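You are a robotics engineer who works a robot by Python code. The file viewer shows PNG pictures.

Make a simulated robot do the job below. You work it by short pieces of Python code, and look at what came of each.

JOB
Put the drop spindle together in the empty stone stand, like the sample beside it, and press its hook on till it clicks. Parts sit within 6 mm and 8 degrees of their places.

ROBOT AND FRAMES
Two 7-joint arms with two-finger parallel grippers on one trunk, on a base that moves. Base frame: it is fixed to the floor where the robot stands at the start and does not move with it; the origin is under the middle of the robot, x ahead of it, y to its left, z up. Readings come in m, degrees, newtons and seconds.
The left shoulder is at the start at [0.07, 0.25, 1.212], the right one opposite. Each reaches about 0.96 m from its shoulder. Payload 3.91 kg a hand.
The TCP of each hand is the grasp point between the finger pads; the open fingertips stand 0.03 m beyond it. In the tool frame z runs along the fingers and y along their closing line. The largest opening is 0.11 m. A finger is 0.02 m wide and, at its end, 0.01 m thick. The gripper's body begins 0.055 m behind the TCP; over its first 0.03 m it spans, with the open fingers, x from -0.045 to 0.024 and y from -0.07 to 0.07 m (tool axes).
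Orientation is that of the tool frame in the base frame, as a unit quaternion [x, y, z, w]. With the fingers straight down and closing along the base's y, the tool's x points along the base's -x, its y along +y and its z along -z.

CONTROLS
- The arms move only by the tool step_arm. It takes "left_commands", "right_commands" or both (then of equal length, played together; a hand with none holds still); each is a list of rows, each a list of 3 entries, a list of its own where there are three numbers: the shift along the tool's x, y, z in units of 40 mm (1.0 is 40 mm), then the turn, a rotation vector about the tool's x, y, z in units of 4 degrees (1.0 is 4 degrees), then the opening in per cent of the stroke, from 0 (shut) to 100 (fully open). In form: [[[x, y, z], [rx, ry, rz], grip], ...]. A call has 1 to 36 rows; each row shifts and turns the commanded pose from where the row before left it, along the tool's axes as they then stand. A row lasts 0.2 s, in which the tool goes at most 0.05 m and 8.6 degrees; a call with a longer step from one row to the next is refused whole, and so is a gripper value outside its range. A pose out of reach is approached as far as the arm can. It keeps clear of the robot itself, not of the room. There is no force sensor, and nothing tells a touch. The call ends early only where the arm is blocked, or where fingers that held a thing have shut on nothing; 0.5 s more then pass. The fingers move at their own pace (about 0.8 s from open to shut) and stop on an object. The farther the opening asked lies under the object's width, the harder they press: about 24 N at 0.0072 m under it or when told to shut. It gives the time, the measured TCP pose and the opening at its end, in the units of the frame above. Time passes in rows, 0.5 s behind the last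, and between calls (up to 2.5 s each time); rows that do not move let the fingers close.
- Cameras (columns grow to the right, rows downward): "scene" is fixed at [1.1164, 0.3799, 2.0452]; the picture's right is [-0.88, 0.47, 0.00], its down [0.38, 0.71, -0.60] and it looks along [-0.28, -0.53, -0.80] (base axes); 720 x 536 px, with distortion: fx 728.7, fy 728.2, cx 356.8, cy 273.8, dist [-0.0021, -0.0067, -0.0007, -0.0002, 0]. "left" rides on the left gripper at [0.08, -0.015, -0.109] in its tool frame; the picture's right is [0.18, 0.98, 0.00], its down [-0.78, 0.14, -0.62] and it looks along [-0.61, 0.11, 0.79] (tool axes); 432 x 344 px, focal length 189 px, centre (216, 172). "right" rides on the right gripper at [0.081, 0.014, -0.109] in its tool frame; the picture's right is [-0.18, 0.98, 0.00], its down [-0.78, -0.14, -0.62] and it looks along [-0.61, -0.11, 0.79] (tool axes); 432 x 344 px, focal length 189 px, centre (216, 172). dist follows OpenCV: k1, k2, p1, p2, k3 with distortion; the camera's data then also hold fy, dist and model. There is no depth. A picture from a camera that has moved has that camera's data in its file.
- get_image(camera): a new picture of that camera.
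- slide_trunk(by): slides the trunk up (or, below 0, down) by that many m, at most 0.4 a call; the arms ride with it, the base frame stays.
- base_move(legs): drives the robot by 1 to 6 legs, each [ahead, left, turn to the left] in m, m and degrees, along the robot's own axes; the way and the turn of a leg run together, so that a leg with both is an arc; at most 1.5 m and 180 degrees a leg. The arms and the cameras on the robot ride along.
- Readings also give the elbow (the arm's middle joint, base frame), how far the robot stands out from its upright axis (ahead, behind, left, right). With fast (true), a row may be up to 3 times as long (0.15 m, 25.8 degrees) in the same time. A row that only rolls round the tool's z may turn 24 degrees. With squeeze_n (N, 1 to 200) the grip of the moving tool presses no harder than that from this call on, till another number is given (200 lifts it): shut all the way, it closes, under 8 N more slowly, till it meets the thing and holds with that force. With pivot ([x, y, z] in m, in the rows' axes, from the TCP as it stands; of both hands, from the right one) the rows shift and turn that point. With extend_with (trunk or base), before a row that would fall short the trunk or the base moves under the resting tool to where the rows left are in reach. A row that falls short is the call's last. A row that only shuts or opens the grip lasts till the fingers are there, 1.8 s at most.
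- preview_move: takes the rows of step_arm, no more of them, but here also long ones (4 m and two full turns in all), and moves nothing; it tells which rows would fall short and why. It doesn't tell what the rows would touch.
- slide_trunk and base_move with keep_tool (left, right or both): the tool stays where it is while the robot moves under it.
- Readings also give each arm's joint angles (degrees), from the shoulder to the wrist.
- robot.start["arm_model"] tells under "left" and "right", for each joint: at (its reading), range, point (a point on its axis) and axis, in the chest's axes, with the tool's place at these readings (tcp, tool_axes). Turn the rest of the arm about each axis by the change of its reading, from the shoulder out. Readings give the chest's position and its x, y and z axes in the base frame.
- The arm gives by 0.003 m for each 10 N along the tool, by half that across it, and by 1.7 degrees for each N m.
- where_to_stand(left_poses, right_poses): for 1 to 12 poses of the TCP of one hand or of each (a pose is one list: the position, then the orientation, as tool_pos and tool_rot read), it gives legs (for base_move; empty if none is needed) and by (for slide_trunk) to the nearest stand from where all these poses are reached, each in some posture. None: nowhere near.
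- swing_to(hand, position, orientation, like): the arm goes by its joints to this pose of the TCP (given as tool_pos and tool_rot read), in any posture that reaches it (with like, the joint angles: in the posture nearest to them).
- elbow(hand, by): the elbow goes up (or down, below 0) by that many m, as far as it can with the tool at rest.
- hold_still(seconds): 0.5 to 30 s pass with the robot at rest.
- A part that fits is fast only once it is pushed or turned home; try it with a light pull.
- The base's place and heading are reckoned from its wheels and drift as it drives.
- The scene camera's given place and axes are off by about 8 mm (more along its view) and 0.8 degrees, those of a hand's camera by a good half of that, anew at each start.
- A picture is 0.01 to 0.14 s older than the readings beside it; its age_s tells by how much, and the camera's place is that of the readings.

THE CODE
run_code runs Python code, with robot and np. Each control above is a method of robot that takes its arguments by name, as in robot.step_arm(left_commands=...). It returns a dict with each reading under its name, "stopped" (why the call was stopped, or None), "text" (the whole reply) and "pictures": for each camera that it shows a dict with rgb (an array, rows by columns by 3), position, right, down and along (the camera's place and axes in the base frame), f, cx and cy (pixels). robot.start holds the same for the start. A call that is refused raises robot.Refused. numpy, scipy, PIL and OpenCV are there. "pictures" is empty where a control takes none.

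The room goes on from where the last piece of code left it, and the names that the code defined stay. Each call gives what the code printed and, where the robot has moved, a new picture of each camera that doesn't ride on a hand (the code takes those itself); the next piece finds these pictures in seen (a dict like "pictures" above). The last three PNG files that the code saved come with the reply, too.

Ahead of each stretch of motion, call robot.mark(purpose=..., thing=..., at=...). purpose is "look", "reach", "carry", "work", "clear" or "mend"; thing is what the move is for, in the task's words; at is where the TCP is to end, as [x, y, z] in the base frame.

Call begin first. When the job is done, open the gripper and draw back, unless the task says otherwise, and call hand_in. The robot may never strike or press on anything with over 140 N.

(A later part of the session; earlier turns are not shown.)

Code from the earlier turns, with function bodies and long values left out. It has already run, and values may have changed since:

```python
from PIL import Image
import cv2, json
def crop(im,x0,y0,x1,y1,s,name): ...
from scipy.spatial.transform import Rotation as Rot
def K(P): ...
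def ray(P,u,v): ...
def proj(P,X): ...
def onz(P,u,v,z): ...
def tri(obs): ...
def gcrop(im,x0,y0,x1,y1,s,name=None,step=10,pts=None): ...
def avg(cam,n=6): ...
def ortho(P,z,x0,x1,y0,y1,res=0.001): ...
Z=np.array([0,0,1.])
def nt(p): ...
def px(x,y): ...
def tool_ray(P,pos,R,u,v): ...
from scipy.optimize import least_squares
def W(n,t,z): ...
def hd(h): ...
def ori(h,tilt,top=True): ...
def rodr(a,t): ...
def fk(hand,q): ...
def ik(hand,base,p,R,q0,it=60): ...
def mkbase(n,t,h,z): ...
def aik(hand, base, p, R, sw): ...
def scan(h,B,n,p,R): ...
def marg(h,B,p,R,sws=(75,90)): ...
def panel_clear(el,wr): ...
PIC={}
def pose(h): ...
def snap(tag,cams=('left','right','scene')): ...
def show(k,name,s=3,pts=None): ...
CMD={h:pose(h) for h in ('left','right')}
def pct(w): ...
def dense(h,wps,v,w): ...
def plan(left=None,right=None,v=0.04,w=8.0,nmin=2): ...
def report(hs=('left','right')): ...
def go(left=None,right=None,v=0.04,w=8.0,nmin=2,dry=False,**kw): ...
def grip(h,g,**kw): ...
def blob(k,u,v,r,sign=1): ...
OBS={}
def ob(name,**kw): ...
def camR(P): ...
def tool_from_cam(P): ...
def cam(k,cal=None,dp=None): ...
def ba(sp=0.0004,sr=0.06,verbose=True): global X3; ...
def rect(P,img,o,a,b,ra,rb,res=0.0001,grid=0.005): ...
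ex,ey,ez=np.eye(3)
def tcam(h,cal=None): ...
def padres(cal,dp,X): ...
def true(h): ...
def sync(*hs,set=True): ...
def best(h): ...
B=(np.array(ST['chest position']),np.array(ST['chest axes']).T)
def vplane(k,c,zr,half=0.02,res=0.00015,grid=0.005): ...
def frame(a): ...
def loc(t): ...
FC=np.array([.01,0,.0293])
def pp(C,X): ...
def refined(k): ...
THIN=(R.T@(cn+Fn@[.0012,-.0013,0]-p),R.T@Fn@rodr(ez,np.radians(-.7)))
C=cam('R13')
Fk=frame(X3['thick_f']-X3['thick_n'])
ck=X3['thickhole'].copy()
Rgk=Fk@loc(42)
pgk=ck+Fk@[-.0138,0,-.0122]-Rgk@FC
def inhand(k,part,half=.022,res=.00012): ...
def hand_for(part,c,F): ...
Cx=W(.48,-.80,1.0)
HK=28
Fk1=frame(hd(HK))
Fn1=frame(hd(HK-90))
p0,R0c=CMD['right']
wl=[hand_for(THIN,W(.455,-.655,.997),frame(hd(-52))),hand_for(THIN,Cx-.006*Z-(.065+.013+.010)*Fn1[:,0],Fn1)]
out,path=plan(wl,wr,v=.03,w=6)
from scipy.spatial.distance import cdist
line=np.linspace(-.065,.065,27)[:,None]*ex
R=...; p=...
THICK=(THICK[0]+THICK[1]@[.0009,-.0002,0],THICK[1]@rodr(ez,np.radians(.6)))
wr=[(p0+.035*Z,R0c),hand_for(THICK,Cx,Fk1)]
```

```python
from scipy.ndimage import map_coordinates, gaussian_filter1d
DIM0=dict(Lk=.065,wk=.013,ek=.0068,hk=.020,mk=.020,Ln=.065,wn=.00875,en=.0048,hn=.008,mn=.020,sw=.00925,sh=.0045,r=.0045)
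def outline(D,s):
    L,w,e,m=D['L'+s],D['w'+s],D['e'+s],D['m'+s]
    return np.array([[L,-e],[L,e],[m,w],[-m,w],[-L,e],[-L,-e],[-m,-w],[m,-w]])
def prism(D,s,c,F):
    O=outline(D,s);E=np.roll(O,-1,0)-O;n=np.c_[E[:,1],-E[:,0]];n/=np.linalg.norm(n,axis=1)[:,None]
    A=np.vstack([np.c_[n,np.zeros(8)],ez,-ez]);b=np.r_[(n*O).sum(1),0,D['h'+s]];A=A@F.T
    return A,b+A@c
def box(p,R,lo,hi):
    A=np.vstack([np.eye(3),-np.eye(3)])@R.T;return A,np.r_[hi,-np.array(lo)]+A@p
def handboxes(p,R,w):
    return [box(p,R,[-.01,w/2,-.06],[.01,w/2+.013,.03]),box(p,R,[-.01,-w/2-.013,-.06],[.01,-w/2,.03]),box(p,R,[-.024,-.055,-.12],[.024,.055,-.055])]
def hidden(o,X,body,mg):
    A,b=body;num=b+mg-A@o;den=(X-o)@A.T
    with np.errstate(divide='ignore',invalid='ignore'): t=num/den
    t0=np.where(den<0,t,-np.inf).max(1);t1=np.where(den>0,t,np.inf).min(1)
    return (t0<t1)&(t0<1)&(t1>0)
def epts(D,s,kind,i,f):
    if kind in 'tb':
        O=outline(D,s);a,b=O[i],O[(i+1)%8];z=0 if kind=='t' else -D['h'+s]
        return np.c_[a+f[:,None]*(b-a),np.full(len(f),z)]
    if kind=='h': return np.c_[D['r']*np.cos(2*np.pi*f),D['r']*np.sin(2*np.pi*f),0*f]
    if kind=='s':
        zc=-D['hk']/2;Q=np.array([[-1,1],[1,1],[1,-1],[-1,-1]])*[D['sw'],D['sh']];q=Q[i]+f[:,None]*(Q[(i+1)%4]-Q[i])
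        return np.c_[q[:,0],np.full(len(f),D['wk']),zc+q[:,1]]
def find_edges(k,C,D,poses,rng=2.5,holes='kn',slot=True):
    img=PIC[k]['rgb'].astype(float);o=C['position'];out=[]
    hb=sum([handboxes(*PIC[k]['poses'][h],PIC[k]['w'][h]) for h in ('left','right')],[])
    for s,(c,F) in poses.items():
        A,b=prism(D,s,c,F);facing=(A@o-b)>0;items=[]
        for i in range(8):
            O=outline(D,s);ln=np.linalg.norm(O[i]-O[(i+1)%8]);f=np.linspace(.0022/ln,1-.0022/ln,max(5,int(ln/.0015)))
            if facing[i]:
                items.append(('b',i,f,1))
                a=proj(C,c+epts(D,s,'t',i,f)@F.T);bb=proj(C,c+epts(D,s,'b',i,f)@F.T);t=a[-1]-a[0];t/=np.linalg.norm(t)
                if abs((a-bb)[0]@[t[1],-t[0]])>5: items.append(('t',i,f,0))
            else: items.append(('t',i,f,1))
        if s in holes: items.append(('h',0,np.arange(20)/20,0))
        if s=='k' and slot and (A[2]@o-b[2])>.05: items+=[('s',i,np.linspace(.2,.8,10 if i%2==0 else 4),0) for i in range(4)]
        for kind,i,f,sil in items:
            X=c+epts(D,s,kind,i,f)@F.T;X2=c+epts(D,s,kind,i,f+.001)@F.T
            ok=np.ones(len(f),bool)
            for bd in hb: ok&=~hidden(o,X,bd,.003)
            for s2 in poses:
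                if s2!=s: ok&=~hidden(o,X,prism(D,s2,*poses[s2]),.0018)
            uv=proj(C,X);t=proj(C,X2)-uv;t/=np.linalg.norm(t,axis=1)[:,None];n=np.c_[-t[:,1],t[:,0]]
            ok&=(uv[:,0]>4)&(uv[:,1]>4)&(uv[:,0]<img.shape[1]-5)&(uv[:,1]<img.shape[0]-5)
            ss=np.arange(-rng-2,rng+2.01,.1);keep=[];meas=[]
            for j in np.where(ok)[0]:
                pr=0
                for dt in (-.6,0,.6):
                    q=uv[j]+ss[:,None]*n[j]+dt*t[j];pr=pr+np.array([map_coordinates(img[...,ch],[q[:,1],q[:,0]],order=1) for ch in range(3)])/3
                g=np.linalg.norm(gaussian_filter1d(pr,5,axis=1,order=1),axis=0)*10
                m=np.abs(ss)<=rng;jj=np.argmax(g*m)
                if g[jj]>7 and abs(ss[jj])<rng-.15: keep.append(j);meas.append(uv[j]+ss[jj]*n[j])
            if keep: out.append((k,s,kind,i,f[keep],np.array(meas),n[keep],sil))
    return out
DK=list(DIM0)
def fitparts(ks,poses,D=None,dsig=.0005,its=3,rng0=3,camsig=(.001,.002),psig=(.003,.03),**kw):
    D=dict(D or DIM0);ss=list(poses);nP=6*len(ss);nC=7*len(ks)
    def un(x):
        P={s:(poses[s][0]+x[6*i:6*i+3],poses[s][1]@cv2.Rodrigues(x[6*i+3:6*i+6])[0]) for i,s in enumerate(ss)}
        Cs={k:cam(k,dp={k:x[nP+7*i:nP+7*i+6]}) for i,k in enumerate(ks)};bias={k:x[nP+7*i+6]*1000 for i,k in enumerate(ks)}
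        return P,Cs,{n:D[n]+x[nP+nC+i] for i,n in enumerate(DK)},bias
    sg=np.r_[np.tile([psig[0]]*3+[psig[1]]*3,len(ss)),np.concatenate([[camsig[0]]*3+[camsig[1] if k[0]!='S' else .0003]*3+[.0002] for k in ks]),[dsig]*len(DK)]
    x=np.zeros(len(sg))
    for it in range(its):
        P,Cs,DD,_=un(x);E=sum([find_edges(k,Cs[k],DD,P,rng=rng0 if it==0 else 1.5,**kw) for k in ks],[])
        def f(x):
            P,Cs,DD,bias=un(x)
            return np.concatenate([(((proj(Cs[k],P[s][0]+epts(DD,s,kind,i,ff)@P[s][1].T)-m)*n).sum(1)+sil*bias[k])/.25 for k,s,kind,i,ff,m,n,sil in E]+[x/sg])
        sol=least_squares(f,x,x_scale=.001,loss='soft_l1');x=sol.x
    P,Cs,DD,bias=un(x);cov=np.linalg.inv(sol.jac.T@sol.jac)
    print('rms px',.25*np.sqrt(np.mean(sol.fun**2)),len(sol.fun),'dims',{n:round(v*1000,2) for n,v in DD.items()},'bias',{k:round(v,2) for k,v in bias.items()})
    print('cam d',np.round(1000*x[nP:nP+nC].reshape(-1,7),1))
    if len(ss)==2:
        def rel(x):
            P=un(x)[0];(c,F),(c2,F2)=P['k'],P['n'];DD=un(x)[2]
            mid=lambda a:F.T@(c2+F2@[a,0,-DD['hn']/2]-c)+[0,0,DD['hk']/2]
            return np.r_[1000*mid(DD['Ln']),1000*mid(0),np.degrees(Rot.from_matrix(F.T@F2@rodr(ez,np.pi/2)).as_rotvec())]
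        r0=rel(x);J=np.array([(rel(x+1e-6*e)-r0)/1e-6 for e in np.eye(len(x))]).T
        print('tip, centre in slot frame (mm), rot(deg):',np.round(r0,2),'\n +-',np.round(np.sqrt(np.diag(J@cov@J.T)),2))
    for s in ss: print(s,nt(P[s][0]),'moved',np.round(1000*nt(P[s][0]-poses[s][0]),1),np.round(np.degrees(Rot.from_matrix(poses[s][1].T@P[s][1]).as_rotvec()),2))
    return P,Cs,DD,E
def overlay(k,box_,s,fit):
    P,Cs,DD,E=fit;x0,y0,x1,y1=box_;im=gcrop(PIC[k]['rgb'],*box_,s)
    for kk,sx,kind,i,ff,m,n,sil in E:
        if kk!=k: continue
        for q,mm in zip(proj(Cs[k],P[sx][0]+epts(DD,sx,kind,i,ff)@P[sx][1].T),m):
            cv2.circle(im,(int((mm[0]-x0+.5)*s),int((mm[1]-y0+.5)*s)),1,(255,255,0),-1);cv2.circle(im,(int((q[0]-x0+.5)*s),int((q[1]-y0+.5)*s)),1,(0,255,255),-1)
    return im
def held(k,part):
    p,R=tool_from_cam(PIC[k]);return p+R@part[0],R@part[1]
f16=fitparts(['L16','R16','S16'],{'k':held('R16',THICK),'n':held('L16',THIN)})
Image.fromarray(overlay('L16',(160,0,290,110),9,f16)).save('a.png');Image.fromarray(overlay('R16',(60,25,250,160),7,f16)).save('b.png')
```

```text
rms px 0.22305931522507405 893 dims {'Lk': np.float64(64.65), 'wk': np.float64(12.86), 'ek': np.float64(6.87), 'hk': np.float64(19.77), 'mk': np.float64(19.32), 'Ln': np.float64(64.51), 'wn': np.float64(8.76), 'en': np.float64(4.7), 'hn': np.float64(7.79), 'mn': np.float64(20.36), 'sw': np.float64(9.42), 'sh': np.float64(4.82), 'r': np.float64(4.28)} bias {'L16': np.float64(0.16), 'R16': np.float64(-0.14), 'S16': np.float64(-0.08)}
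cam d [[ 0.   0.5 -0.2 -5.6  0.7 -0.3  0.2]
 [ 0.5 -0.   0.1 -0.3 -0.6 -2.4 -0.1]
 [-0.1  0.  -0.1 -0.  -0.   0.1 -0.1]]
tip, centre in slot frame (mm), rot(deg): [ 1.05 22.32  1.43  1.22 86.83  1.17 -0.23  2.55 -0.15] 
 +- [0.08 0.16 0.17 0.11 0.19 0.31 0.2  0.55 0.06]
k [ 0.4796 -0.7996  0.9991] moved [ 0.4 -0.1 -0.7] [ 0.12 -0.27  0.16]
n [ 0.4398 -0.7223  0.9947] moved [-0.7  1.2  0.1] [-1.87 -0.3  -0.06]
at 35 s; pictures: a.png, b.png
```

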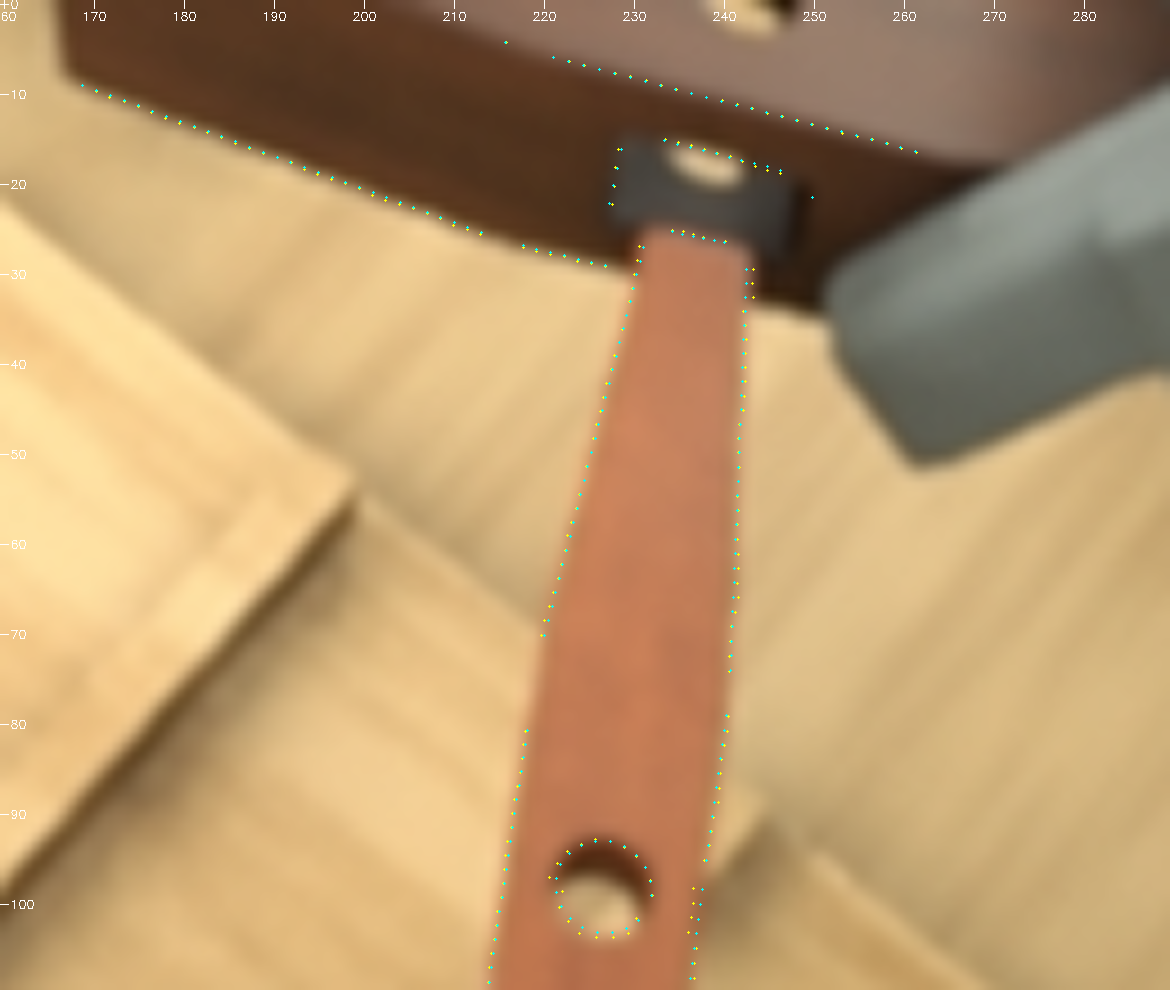

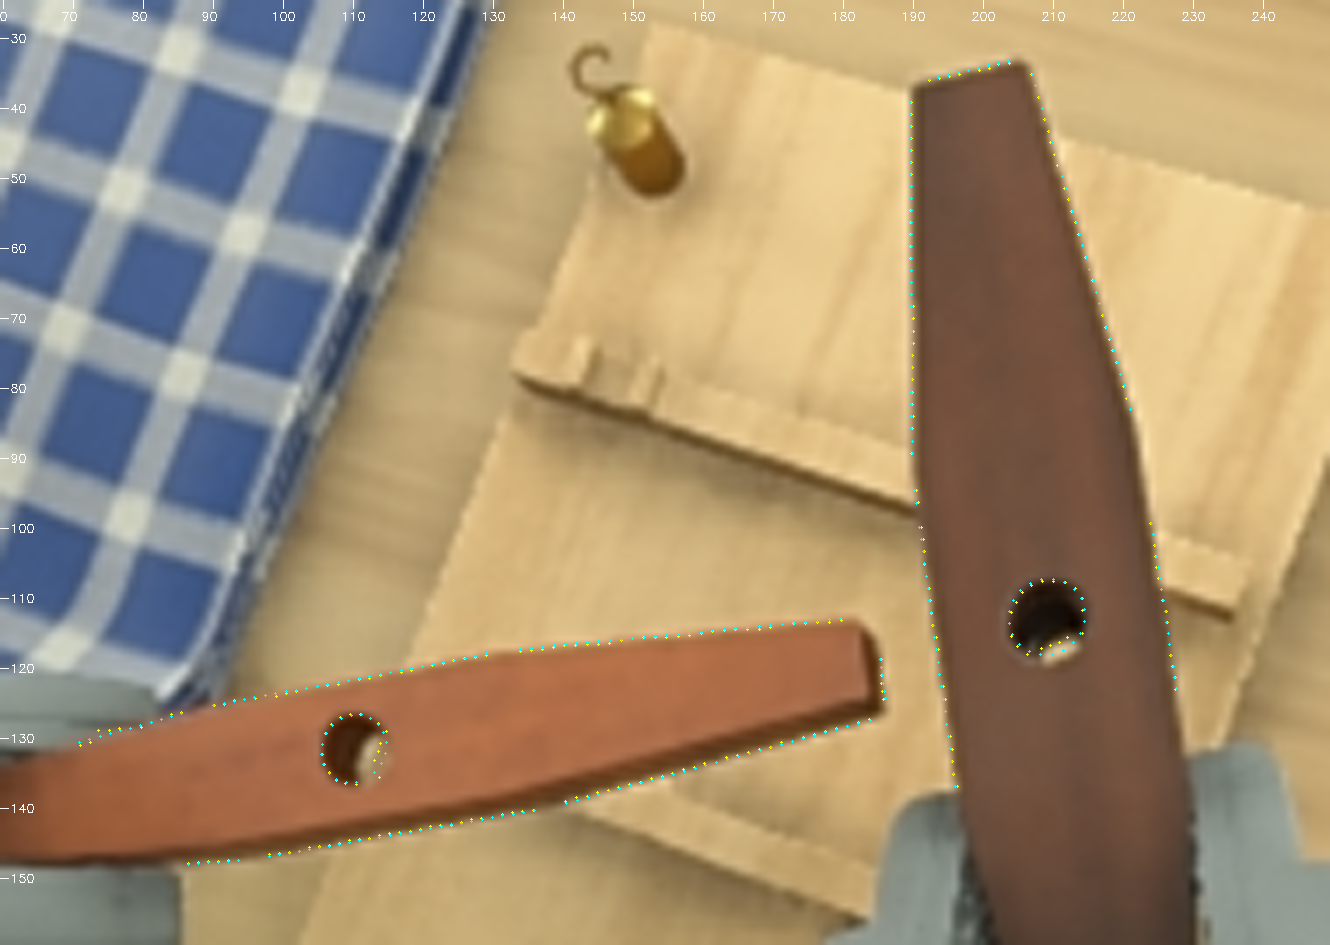

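```python
f16=fitparts(['L16','R16','S16'],{'k':held('R16',THICK),'n':held('L16',THIN)},holes='')
f16b=fitparts(['L16','R16'],{'k':held('R16',THICK),'n':held('L16',THIN)},holes='',psig=(.002,.01))
P,Cs,DD,E=f16;c,F=P['k']
a=rect(Cs['L16'],np.clip(PIC['L16']['rgb']*2.0,0,255).astype(np.uint8),c+DD['wk']*F[:,1],-F[:,0],-F[:,2],(-.03,.03),(-.005,.025),res=.00006)
b=rect(cam('R6'),np.clip(PIC['R6']['rgb']*2.0,0,255).astype(np.uint8),ck-DD['wk']*Fk[:,1],Fk[:,0],-Fk[:,2],(-.03,.03),(-.005,.025),res=.00006)
Image.fromarray(np.vstack([a,b])).save('a.png')
```

```text
rms px 0.19521048285150655 812 dims {'Lk': np.float64(64.31), 'wk': np.float64(12.86), 'ek': np.float64(6.9), 'hk': np.float64(19.63), 'mk': np.float64(19.01), 'Ln': np.float64(64.53), 'wn': np.float64(8.68), 'en': np.float64(4.65), 'hn': np.float64(8.12), 'mn': np.float64(20.48), 'sw': np.float64(8.73), 'sh': np.float64(4.73), 'r': np.float64(4.5)} bias {'L16': np.float64(0.22), 'R16': np.float64(-0.14), 'S16': np.float64(-0.08)}
cam d [[-0.6  1.2  0.1 -1.   5.5 -0.2  0.2]
 [ 0.7  0.3 -0.3  0.4 -0.3 -1.9 -0.1]
 [-0.3 -0.  -0.1 -0.  -0.   0.  -0.1]]
tip, centre in slot frame (mm), rot(deg): [ 0.53 22.33  1.09  0.62 86.85  1.05 -0.03  1.99 -0.09] 
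 +- [0.16 0.19 0.22 0.17 0.39 0.34 0.21 0.59 0.07]
k [ 0.4801 -0.7995  0.9994] moved [ 0.9 -0.1 -0.4] [-0.01  0.01  0.11]
n [ 0.4398 -0.7226  0.9949] moved [-0.8  0.9  0.3] [-1.59 -0.23 -0.04]
rms px 0.1977895367241087 516 dims {'Lk': np.float64(64.63), 'wk': np.float64(12.85), 'ek': np.float64(6.94), 'hk': np.float64(19.99), 'mk': np.float64(19.72), 'Ln': np.float64(64.62), 'wn': np.float64(8.79), 'en': np.float64(4.81), 'hn': np.float64(7.23), 'mn': np.float64(20.29), 'sw': np.float64(8.62), 'sh': np.float64(4.93), 'r': np.float64(4.5)} bias {'L16': np.float64(0.04), 'R16': np.float64(-0.02)}
cam d [[-0.1  1.   0.6 -1.   0.   0.4  0. ]
 [ 0.9  0.1 -1.3  0.2  0.3 -0.4 -0. ]]
tip, centre in slot frame (mm), rot(deg): [ 0.33 22.48  2.06  0.29 87.09  2.75  0.61  1.47  0.04] 
 +- [0.14 0.24 0.42 0.2  0.48 0.55 0.36 0.62 0.11]
k [ 0.4806 -0.7995  0.9989] moved [ 1.5 -0.1 -0.9] [-0.38 -0.33 -0.03]
n [ 0.4401 -0.7225  0.9949] moved [-0.4  1.   0.3] [-0.72  0.04 -0.05]
at 35 s; pictures: a.png
```

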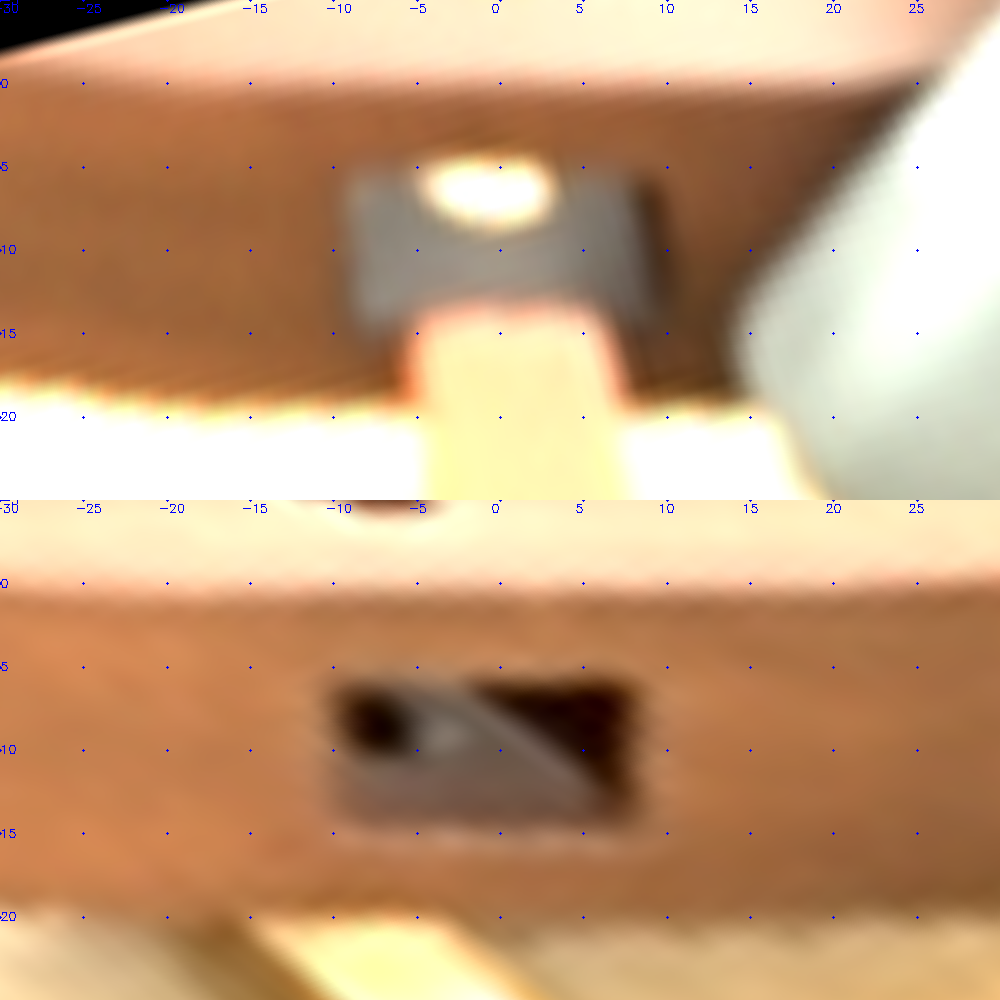

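```python
def adj(h,d,rv=np.zeros(3),about=None,base=None):
    p,R=base or CMD[h];Q=Rot.from_rotvec(np.radians(rv)).as_matrix();about=p if about is None else about
    return about+Q@(p-about)+d,Q@R
c,F=f16[0]['k'];cs=c-.01*F[:,2]
tg=adj('left',F@[-.0005,-.0078,-.0014],F@[0,-1.2,0],cs)
robot.mark(purpose='work',thing='thin arm through the slot of the thick arm',at=(tg[0]-.079*F[:,1]).tolist())
if go(left=[tg],v=.008):
    snap('17');sync('left','right',set=False)
    f17=fitparts(['L17','R17','S17'],{'k':held('R17',THICK),'n':held('L17',THIN)},holes='',dsig=.0003,psig=(.002,.012))
    P,Cs,DD,E=f17;c,F=P['k']
    def slotview(tag,fit):
        P,Cs,DD,E=fit;c,F=P['k']
        a=rect(Cs['L'+tag],np.clip(PIC['L'+tag]['rgb']*1.25,0,255).astype(np.uint8),c+DD['wk']*F[:,1],-F[:,0],-F[:,2],(-.03,.03),(-.005,.025),res=.00006)
        b=rect(Cs['R'+tag],PIC['R'+tag]['rgb'],c-.006*F[:,2],-F[:,1],-F[:,0],(-.04,.02),(-.015,.015),res=.00006)
        return np.vstack([a[:,:1000],b[:,:1000]])
    Image.fromarray(slotview('17',f17)).save('a.png')
```

```text
left nt [ 0.4145 -0.6757  1.0001] err mm [ 1.6 -0.2  0.3] deg [ 0.05  0.46 -0.16] w 0.0143 q [76.6, 54.9, -88.8, 132.1, -138.9, 59.4, 55.7] el [ 0.43 -0.2   1.16]
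t 35.4 stopped None chest [0.2596, -0.4888, 1.213] [0.2553, -0.4849, 10.3]
sync left [ 0.4132 -0.6761  1.0011] [ 0.33 -0.58  1.25] [-0.06  0.35  0.02]
sync right [ 0.443  -0.8188  1.0028] [-0.89  0.42 -0.42] [ 0.08  0.05 -0.08]
rms px 0.22516305378584842 703 dims {'Lk': np.float64(64.94), 'wk': np.float64(13.09), 'ek': np.float64(7.08), 'hk': np.float64(19.76), 'mk': np.float64(19.22), 'Ln': np.float64(64.78), 'wn': np.float64(8.77), 'en': np.float64(4.69), 'hn': np.float64(8.56), 'mn': np.float64(20.08), 'sw': np.float64(9.18), 'sh': np.float64(4.5), 'r': np.float64(4.5)} bias {'L17': np.float64(0.72), 'R17': np.float64(-0.38), 'S17': np.float64(-0.26)}
cam d [[-0.4  1.2 -4.2 -0.2 -0.3  0.6  0.7]
 [ 1.   0.3  0.2 -0.5 -0.1 -0.1 -0.4]
 [-0.2  0.   0.  -0.  -0.  -0.  -0.3]]
tip, centre in slot frame (mm), rot(deg): [ 0.22 15.31 -0.29  0.31 80.08 -1.06 -0.68  2.43 -0.09] 
 +- [0.17 0.32 0.31 0.18 0.37 0.36 0.23 0.66 0.07]
k [ 0.4795 -0.8004  0.9987] moved [ 0.3 -0.8 -0.9] [0.2  0.01 0.06]
n [ 0.4423 -0.7294  0.9924] moved [ 0.1  0.6 -1.3] [-3.31 -0.51 -0.12]
at 35 s; pictures: scene, a.png
```

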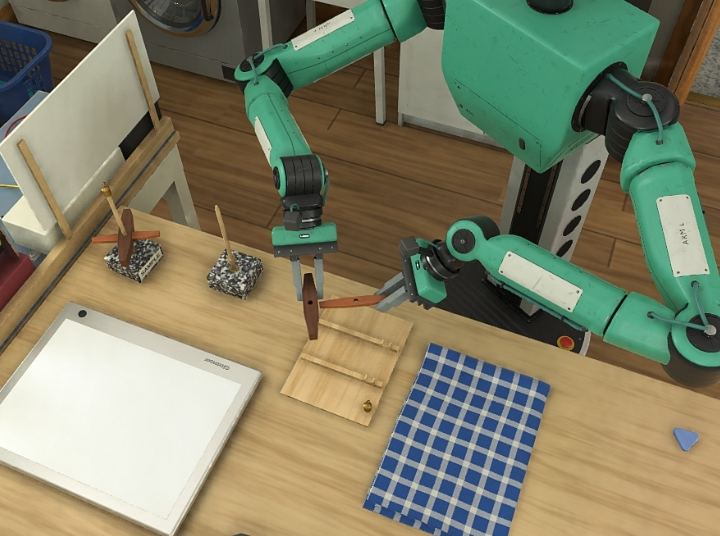

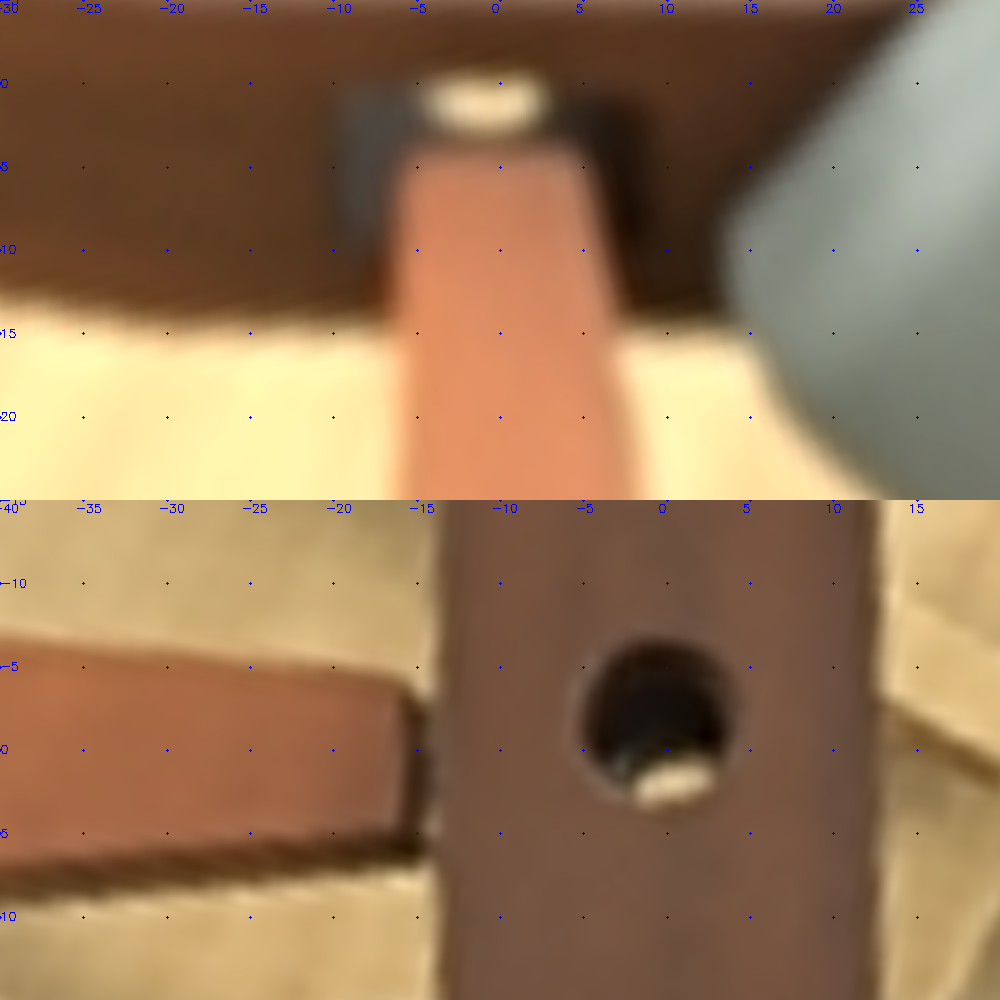

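```python
print([(e[0],e[1],e[2],e[3],len(e[4])) for e in f17[3] if e[0]=='L17'])
def corr(fit,tag):
    P,Cs,DD,E=fit;out={}
    for s,k in (('k','R'+tag),('n','L'+tag)):
        C=Cs[k];t=tcam(C['cam']);R=np.array([C['right'],C['down'],C['along']]).T@np.array([t['right'],t['down'],t['along']]);p=C['position']-R@t['position']
        out[s]=(R.T@(P[s][0]-p),R.T@P[s][1])
    return out
f17=fitparts(['L17','R17','S17'],{'k':held('R17',THICK),'n':held('L17',THIN)},holes='',dsig=.0002,psig=(.002,.008),camsig=(.0005,.001),rng0=4)
print([(e[0],e[1],e[2],e[3],len(e[4])) for e in f17[3] if e[0]=='L17'])
Image.fromarray(slotview('17',f17)).save('a.png');Image.fromarray(overlay('L17',(160,0,290,110),9,f17)).save('b.png')
```

```text
[('L17', 'k', 't', 2, 13), ('L17', 'k', 's', 1, 1), ('L17', 'k', 's', 3, 1), ('L17', 'n', 't', 1, 28), ('L17', 'n', 'b', 2, 26), ('L17', 'n', 'b', 3, 4), ('L17', 'n', 'b', 4, 4), ('L17', 'n', 't', 5, 9), ('L17', 'n', 't', 6, 25), ('L17', 'n', 't', 7, 25)]
rms px 0.210907389703085 788 dims {'Lk': np.float64(65.19), 'wk': np.float64(13.02), 'ek': np.float64(6.96), 'hk': np.float64(19.7), 'mk': np.float64(19.71), 'Ln': np.float64(64.98), 'wn': np.float64(8.69), 'en': np.float64(4.69), 'hn': np.float64(8.59), 'mn': np.float64(19.96), 'sw': np.float64(9.14), 'sh': np.float64(4.5), 'r': np.float64(4.5)} bias {'L17': np.float64(0.17), 'R17': np.float64(-0.23), 'S17': np.float64(-0.22)}
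cam d [[-0.7  1.2  0.6 -1.   0.   0.8  0.2]
 [ 0.6 -0.  -1.1 -0.1  0.1 -0.8 -0.2]
 [-0.1 -0.3  0.1  0.1 -0.   0.  -0.2]]
tip, centre in slot frame (mm), rot(deg): [ 0.55 15.22  0.12  0.56 80.19 -0.7  -0.72  0.26 -0.01] 
 +- [0.1  0.25 0.22 0.12 0.26 0.31 0.21 0.47 0.06]
k [ 0.4794 -0.8002  0.9995] moved [ 0.2 -0.6 -0.1] [ 0.18 -0.54  0.07]
n [ 0.4423 -0.7291  0.9936] moved [ 0.1  1.  -0.1] [-0.59 -0.56 -0.04]
[('L17', 'k', 'b', 1, 30), ('L17', 'k', 't', 1, 9), ('L17', 'k', 'b', 2, 8), ('L17', 'k', 't', 2, 26), ('L17', 'k', 's', 1, 4), ('L17', 'k', 's', 3, 2), ('L17', 'n', 't', 0, 6), ('L17', 'n', 't', 1, 30), ('L17', 'n', 'b', 2, 26), ('L17', 'n', 'b', 3, 4), ('L17', 'n', 'b', 4, 4), ('L17', 'n', 't', 5, 10), ('L17', 'n', 't', 6, 25), ('L17', 'n', 't', 7, 30)]
at 35 s; pictures: a.png, b.png
```

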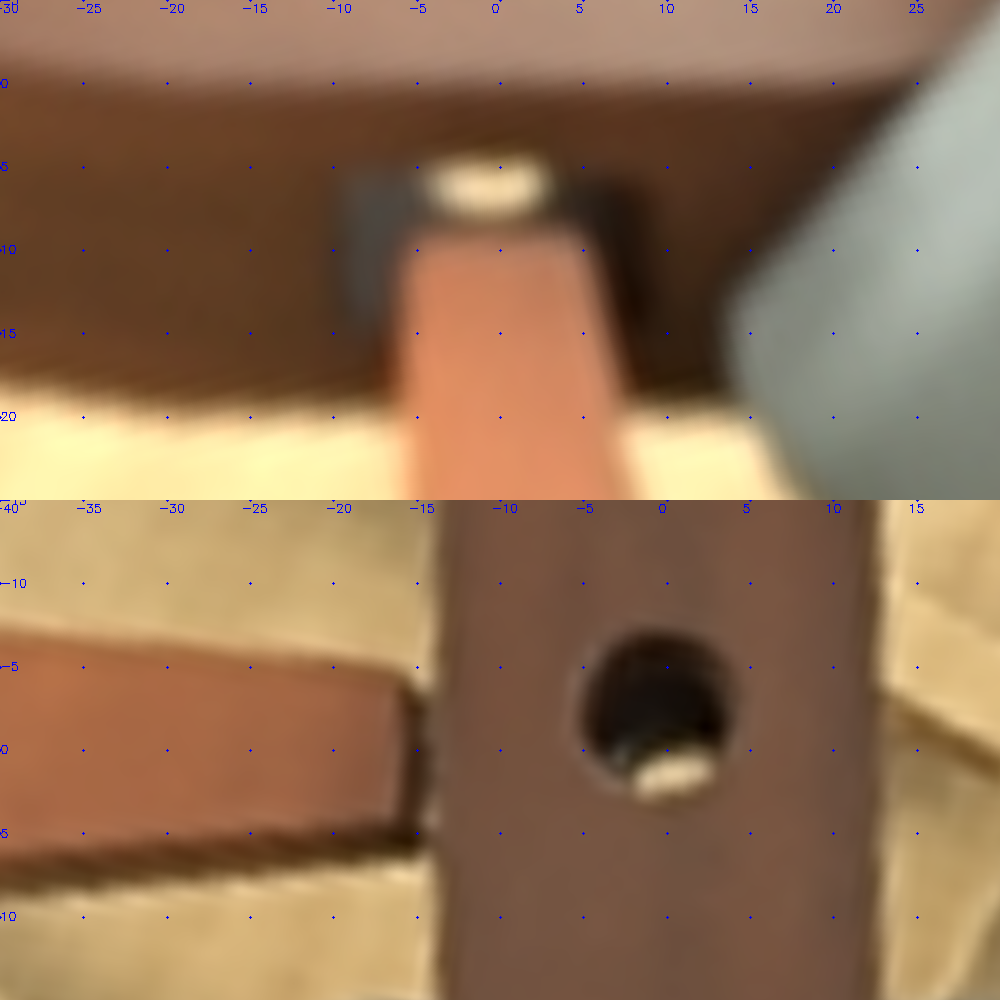

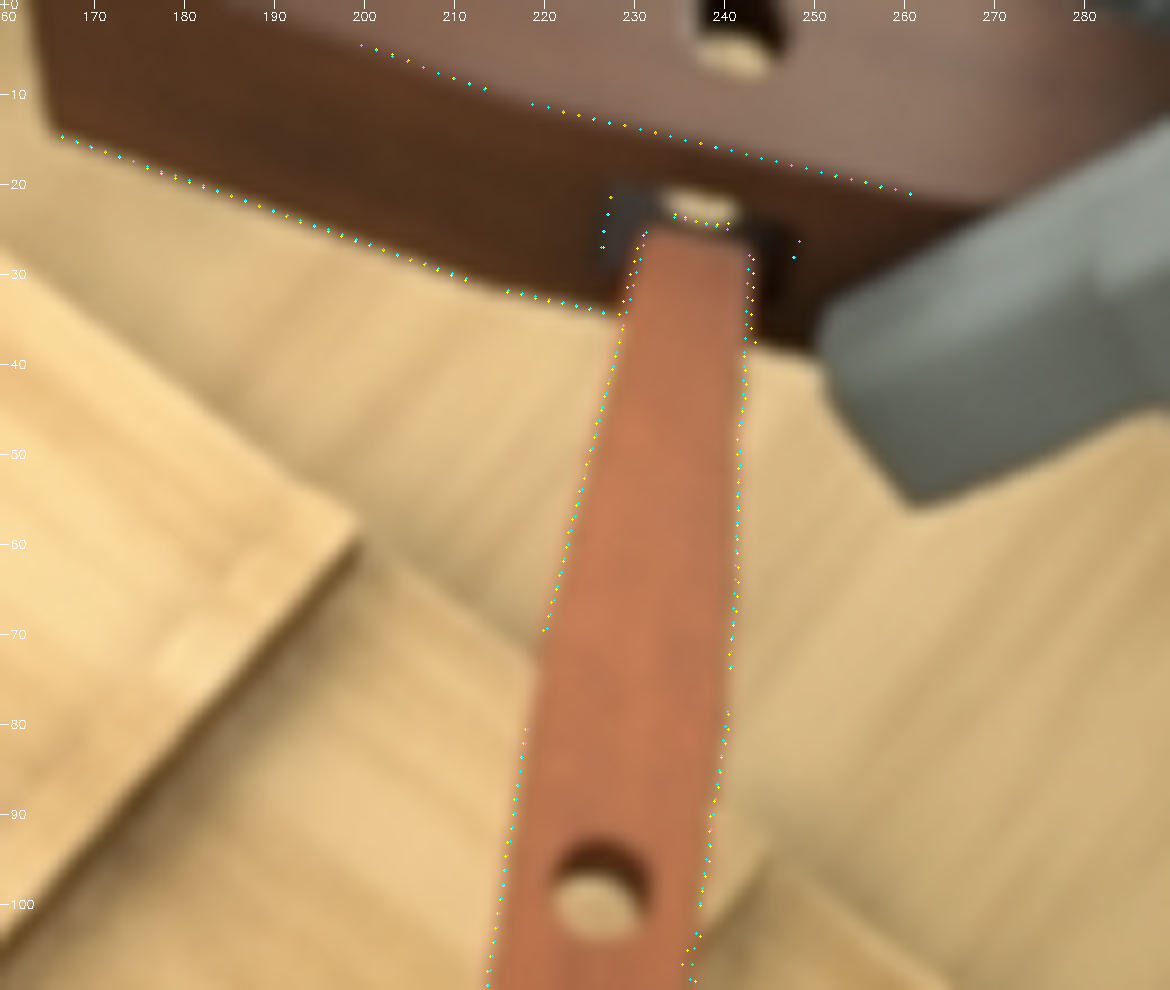

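```python
c,F=f16[0]['k']
if go(left=[adj('left',F@[-.0003,-.008,0])],v=.006):
    snap('18');sync('left','right',set=False)
    def quick(tag):
        return ({'k':held('R'+tag,THICK)},{k+tag:cam(k+tag) for k in 'LRS'},DIM0,[])
    Image.fromarray(slotview('18',quick('18'))).save('a.png')
    Image.fromarray(np.vstack([inhand('L17',THIN,.014),inhand('L18',THIN,.014),inhand('R17',THICK,.016),inhand('R18',THICK,.016)])).save('b.png')
```

```text
left nt [ 0.417  -0.6818  0.9994] err mm [ 0.7  0.9 -0.4] deg [ 0.05  0.46 -0.16] w 0.0143 q [76.6, 53.9, -88.6, 131.0, -138.6, 59.4, 55.5] el [ 0.43 -0.2   1.15]
t 36.3 stopped None chest [0.2596, -0.4888, 1.213] [0.2553, -0.4849, 10.3]
sync left [ 0.4182 -0.6834  0.9999] [ 1.84 -0.7   0.05] [-0.01  0.36  0.02]
sync right [ 0.4429 -0.8187  1.0028] [-0.96  0.48 -0.42] [ 0.08  0.05 -0.08]
at 36 s; pictures: scene, a.png, b.png
```

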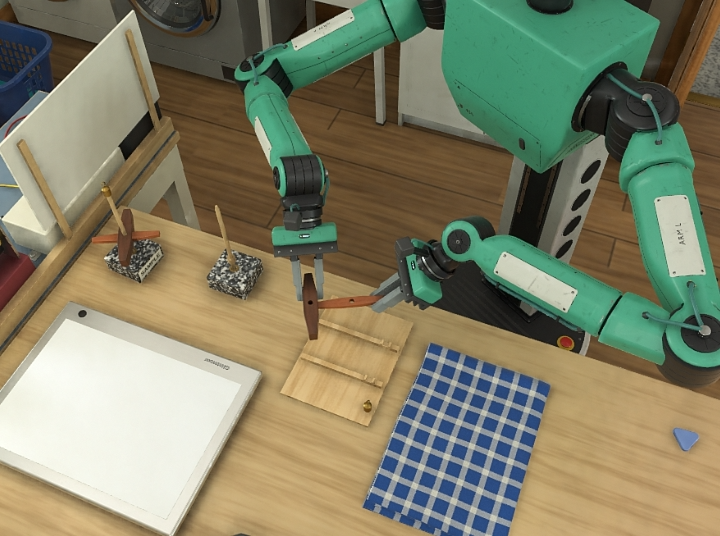

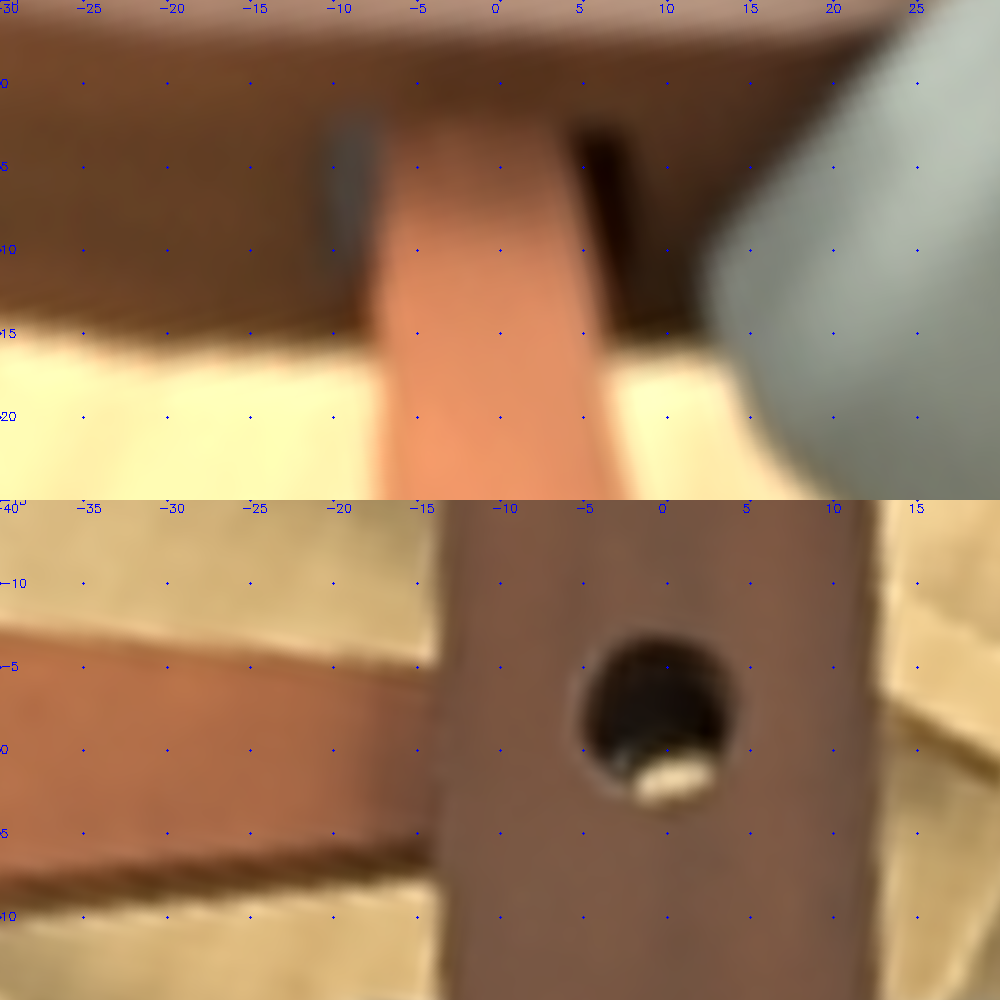

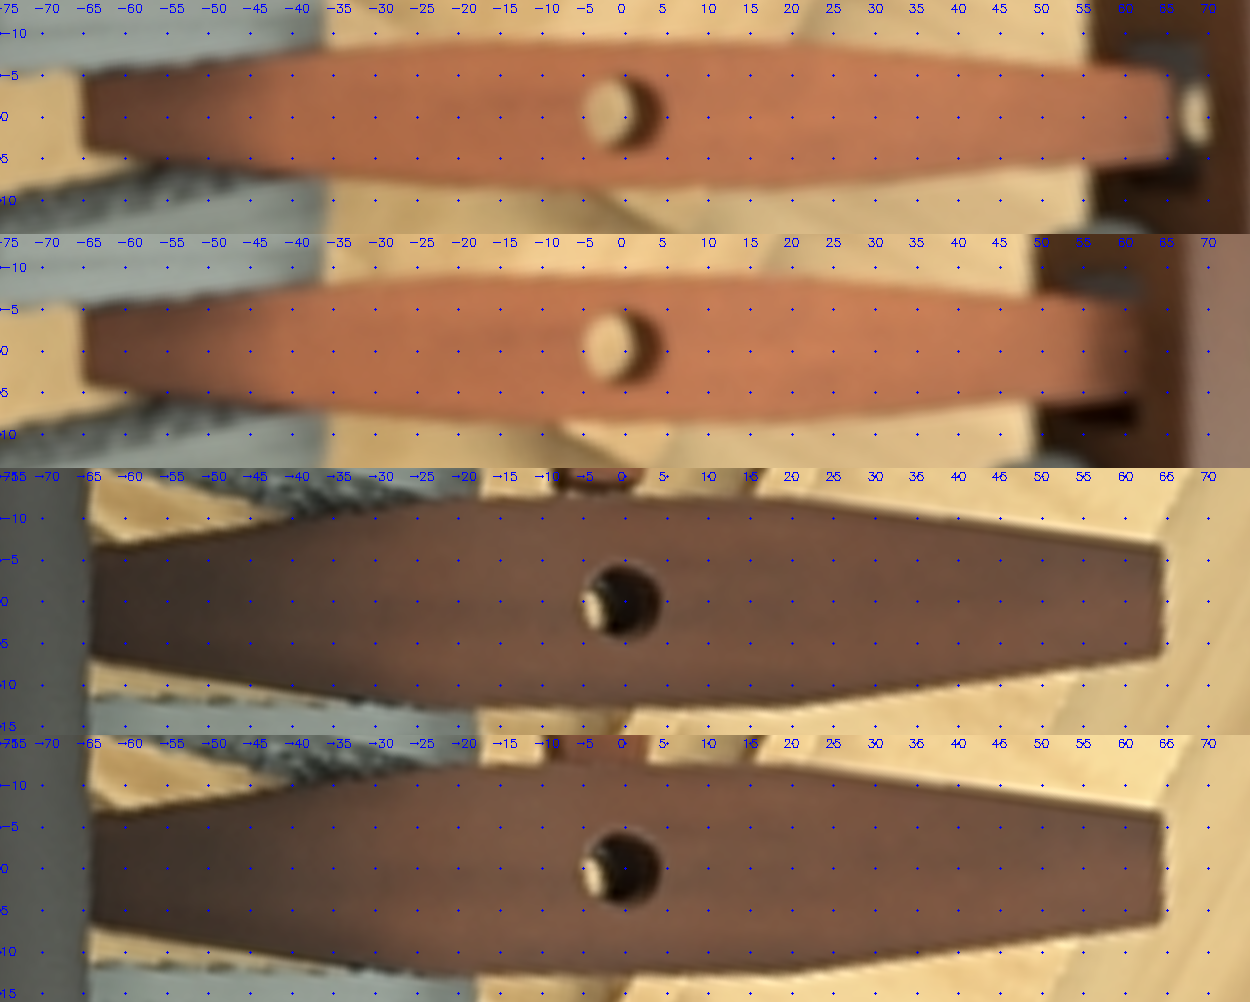

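```python
go(left=[adj('left',F@[0,-.073,.0003])],v=.012,dry=True)
if go(left=[adj('left',F@[0,-.064,.0003])],v=.011):
    snap('19');sync('left','right',set=False)
    Image.fromarray(np.vstack([inhand('L18',THIN,.014),inhand('L19',THIN,.014),inhand('R18',THICK,.016),inhand('R19',THICK,.016)])).save('b.png')
    show('R19','a.png');show('L19','c.png')
    f19=fitparts(['L19','R19','S19'],{'k':held('R19',THICK),'n':held('L19',THIN)},holes='',slot=False,dsig=.0002,psig=(.002,.012),camsig=(.0008,.001),rng0=4)
```

```text
PREVIEW [8] every row is in reach
left nt [ 0.448  -0.7404  1.0006] err mm [ 1.5 -1.3  0.6] deg [ 0.04  0.31 -0.11] w 0.0143 q [78.0, 45.7, -88.2, 120.9, -136.1, 58.6, 53.3] el [ 0.45 -0.26  1.15]
t 38.3 stopped None chest [0.2599, -0.489, 1.2131] [0.2553, -0.4849, 10.3]
sync left [ 0.4477 -0.7408  1.0015] [ 1.15 -1.64  1.56] [0.04 0.36 0.07]
sync right [ 0.4428 -0.8188  1.0029] [-1.05  0.35 -0.32] [ 0.09  0.03 -0.07]
rms px 0.21199649139350446 721 dims {'Lk': np.float64(65.17), 'wk': np.float64(12.84), 'ek': np.float64(6.87), 'hk': np.float64(18.57), 'mk': np.float64(19.82), 'Ln': np.float64(64.87), 'wn': np.float64(8.69), 'en': np.float64(4.71), 'hn': np.float64(8.01), 'mn': np.float64(19.99), 'sw': np.float64(9.25), 'sh': np.float64(4.5), 'r': np.float64(4.5)} bias {'L19': np.float64(0.25), 'R19': np.float64(-0.11), 'S19': np.float64(-0.09)}
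cam d [[-0.2  1.5 -0.1 -0.3  0.2  0.6  0.3]
 [ 0.8 -0.2 -0.   0.1  0.5  0.7 -0.1]
 [-0.2 -0.3 -0.   0.  -0.1 -0.1 -0.1]]
tip, centre in slot frame (mm), rot(deg): [ -0.05 -57.55   1.3    0.24   7.3   -0.1   -1.24  -0.4   -0.25] 
 +- [0.14 0.18 0.29 0.15 0.12 0.23 0.28 0.53 0.06]
k [ 0.4793 -0.8006  0.9989] moved [ 0.3 -0.9 -0.8] [ 1.09 -0.57  0.02]
n [ 0.476  -0.7939  0.9936] moved [-0.7  0.8 -0.5] [ 0.08 -0.26 -0.37]
at 38 s; pictures: scene, b.png, a.png, c.png
```

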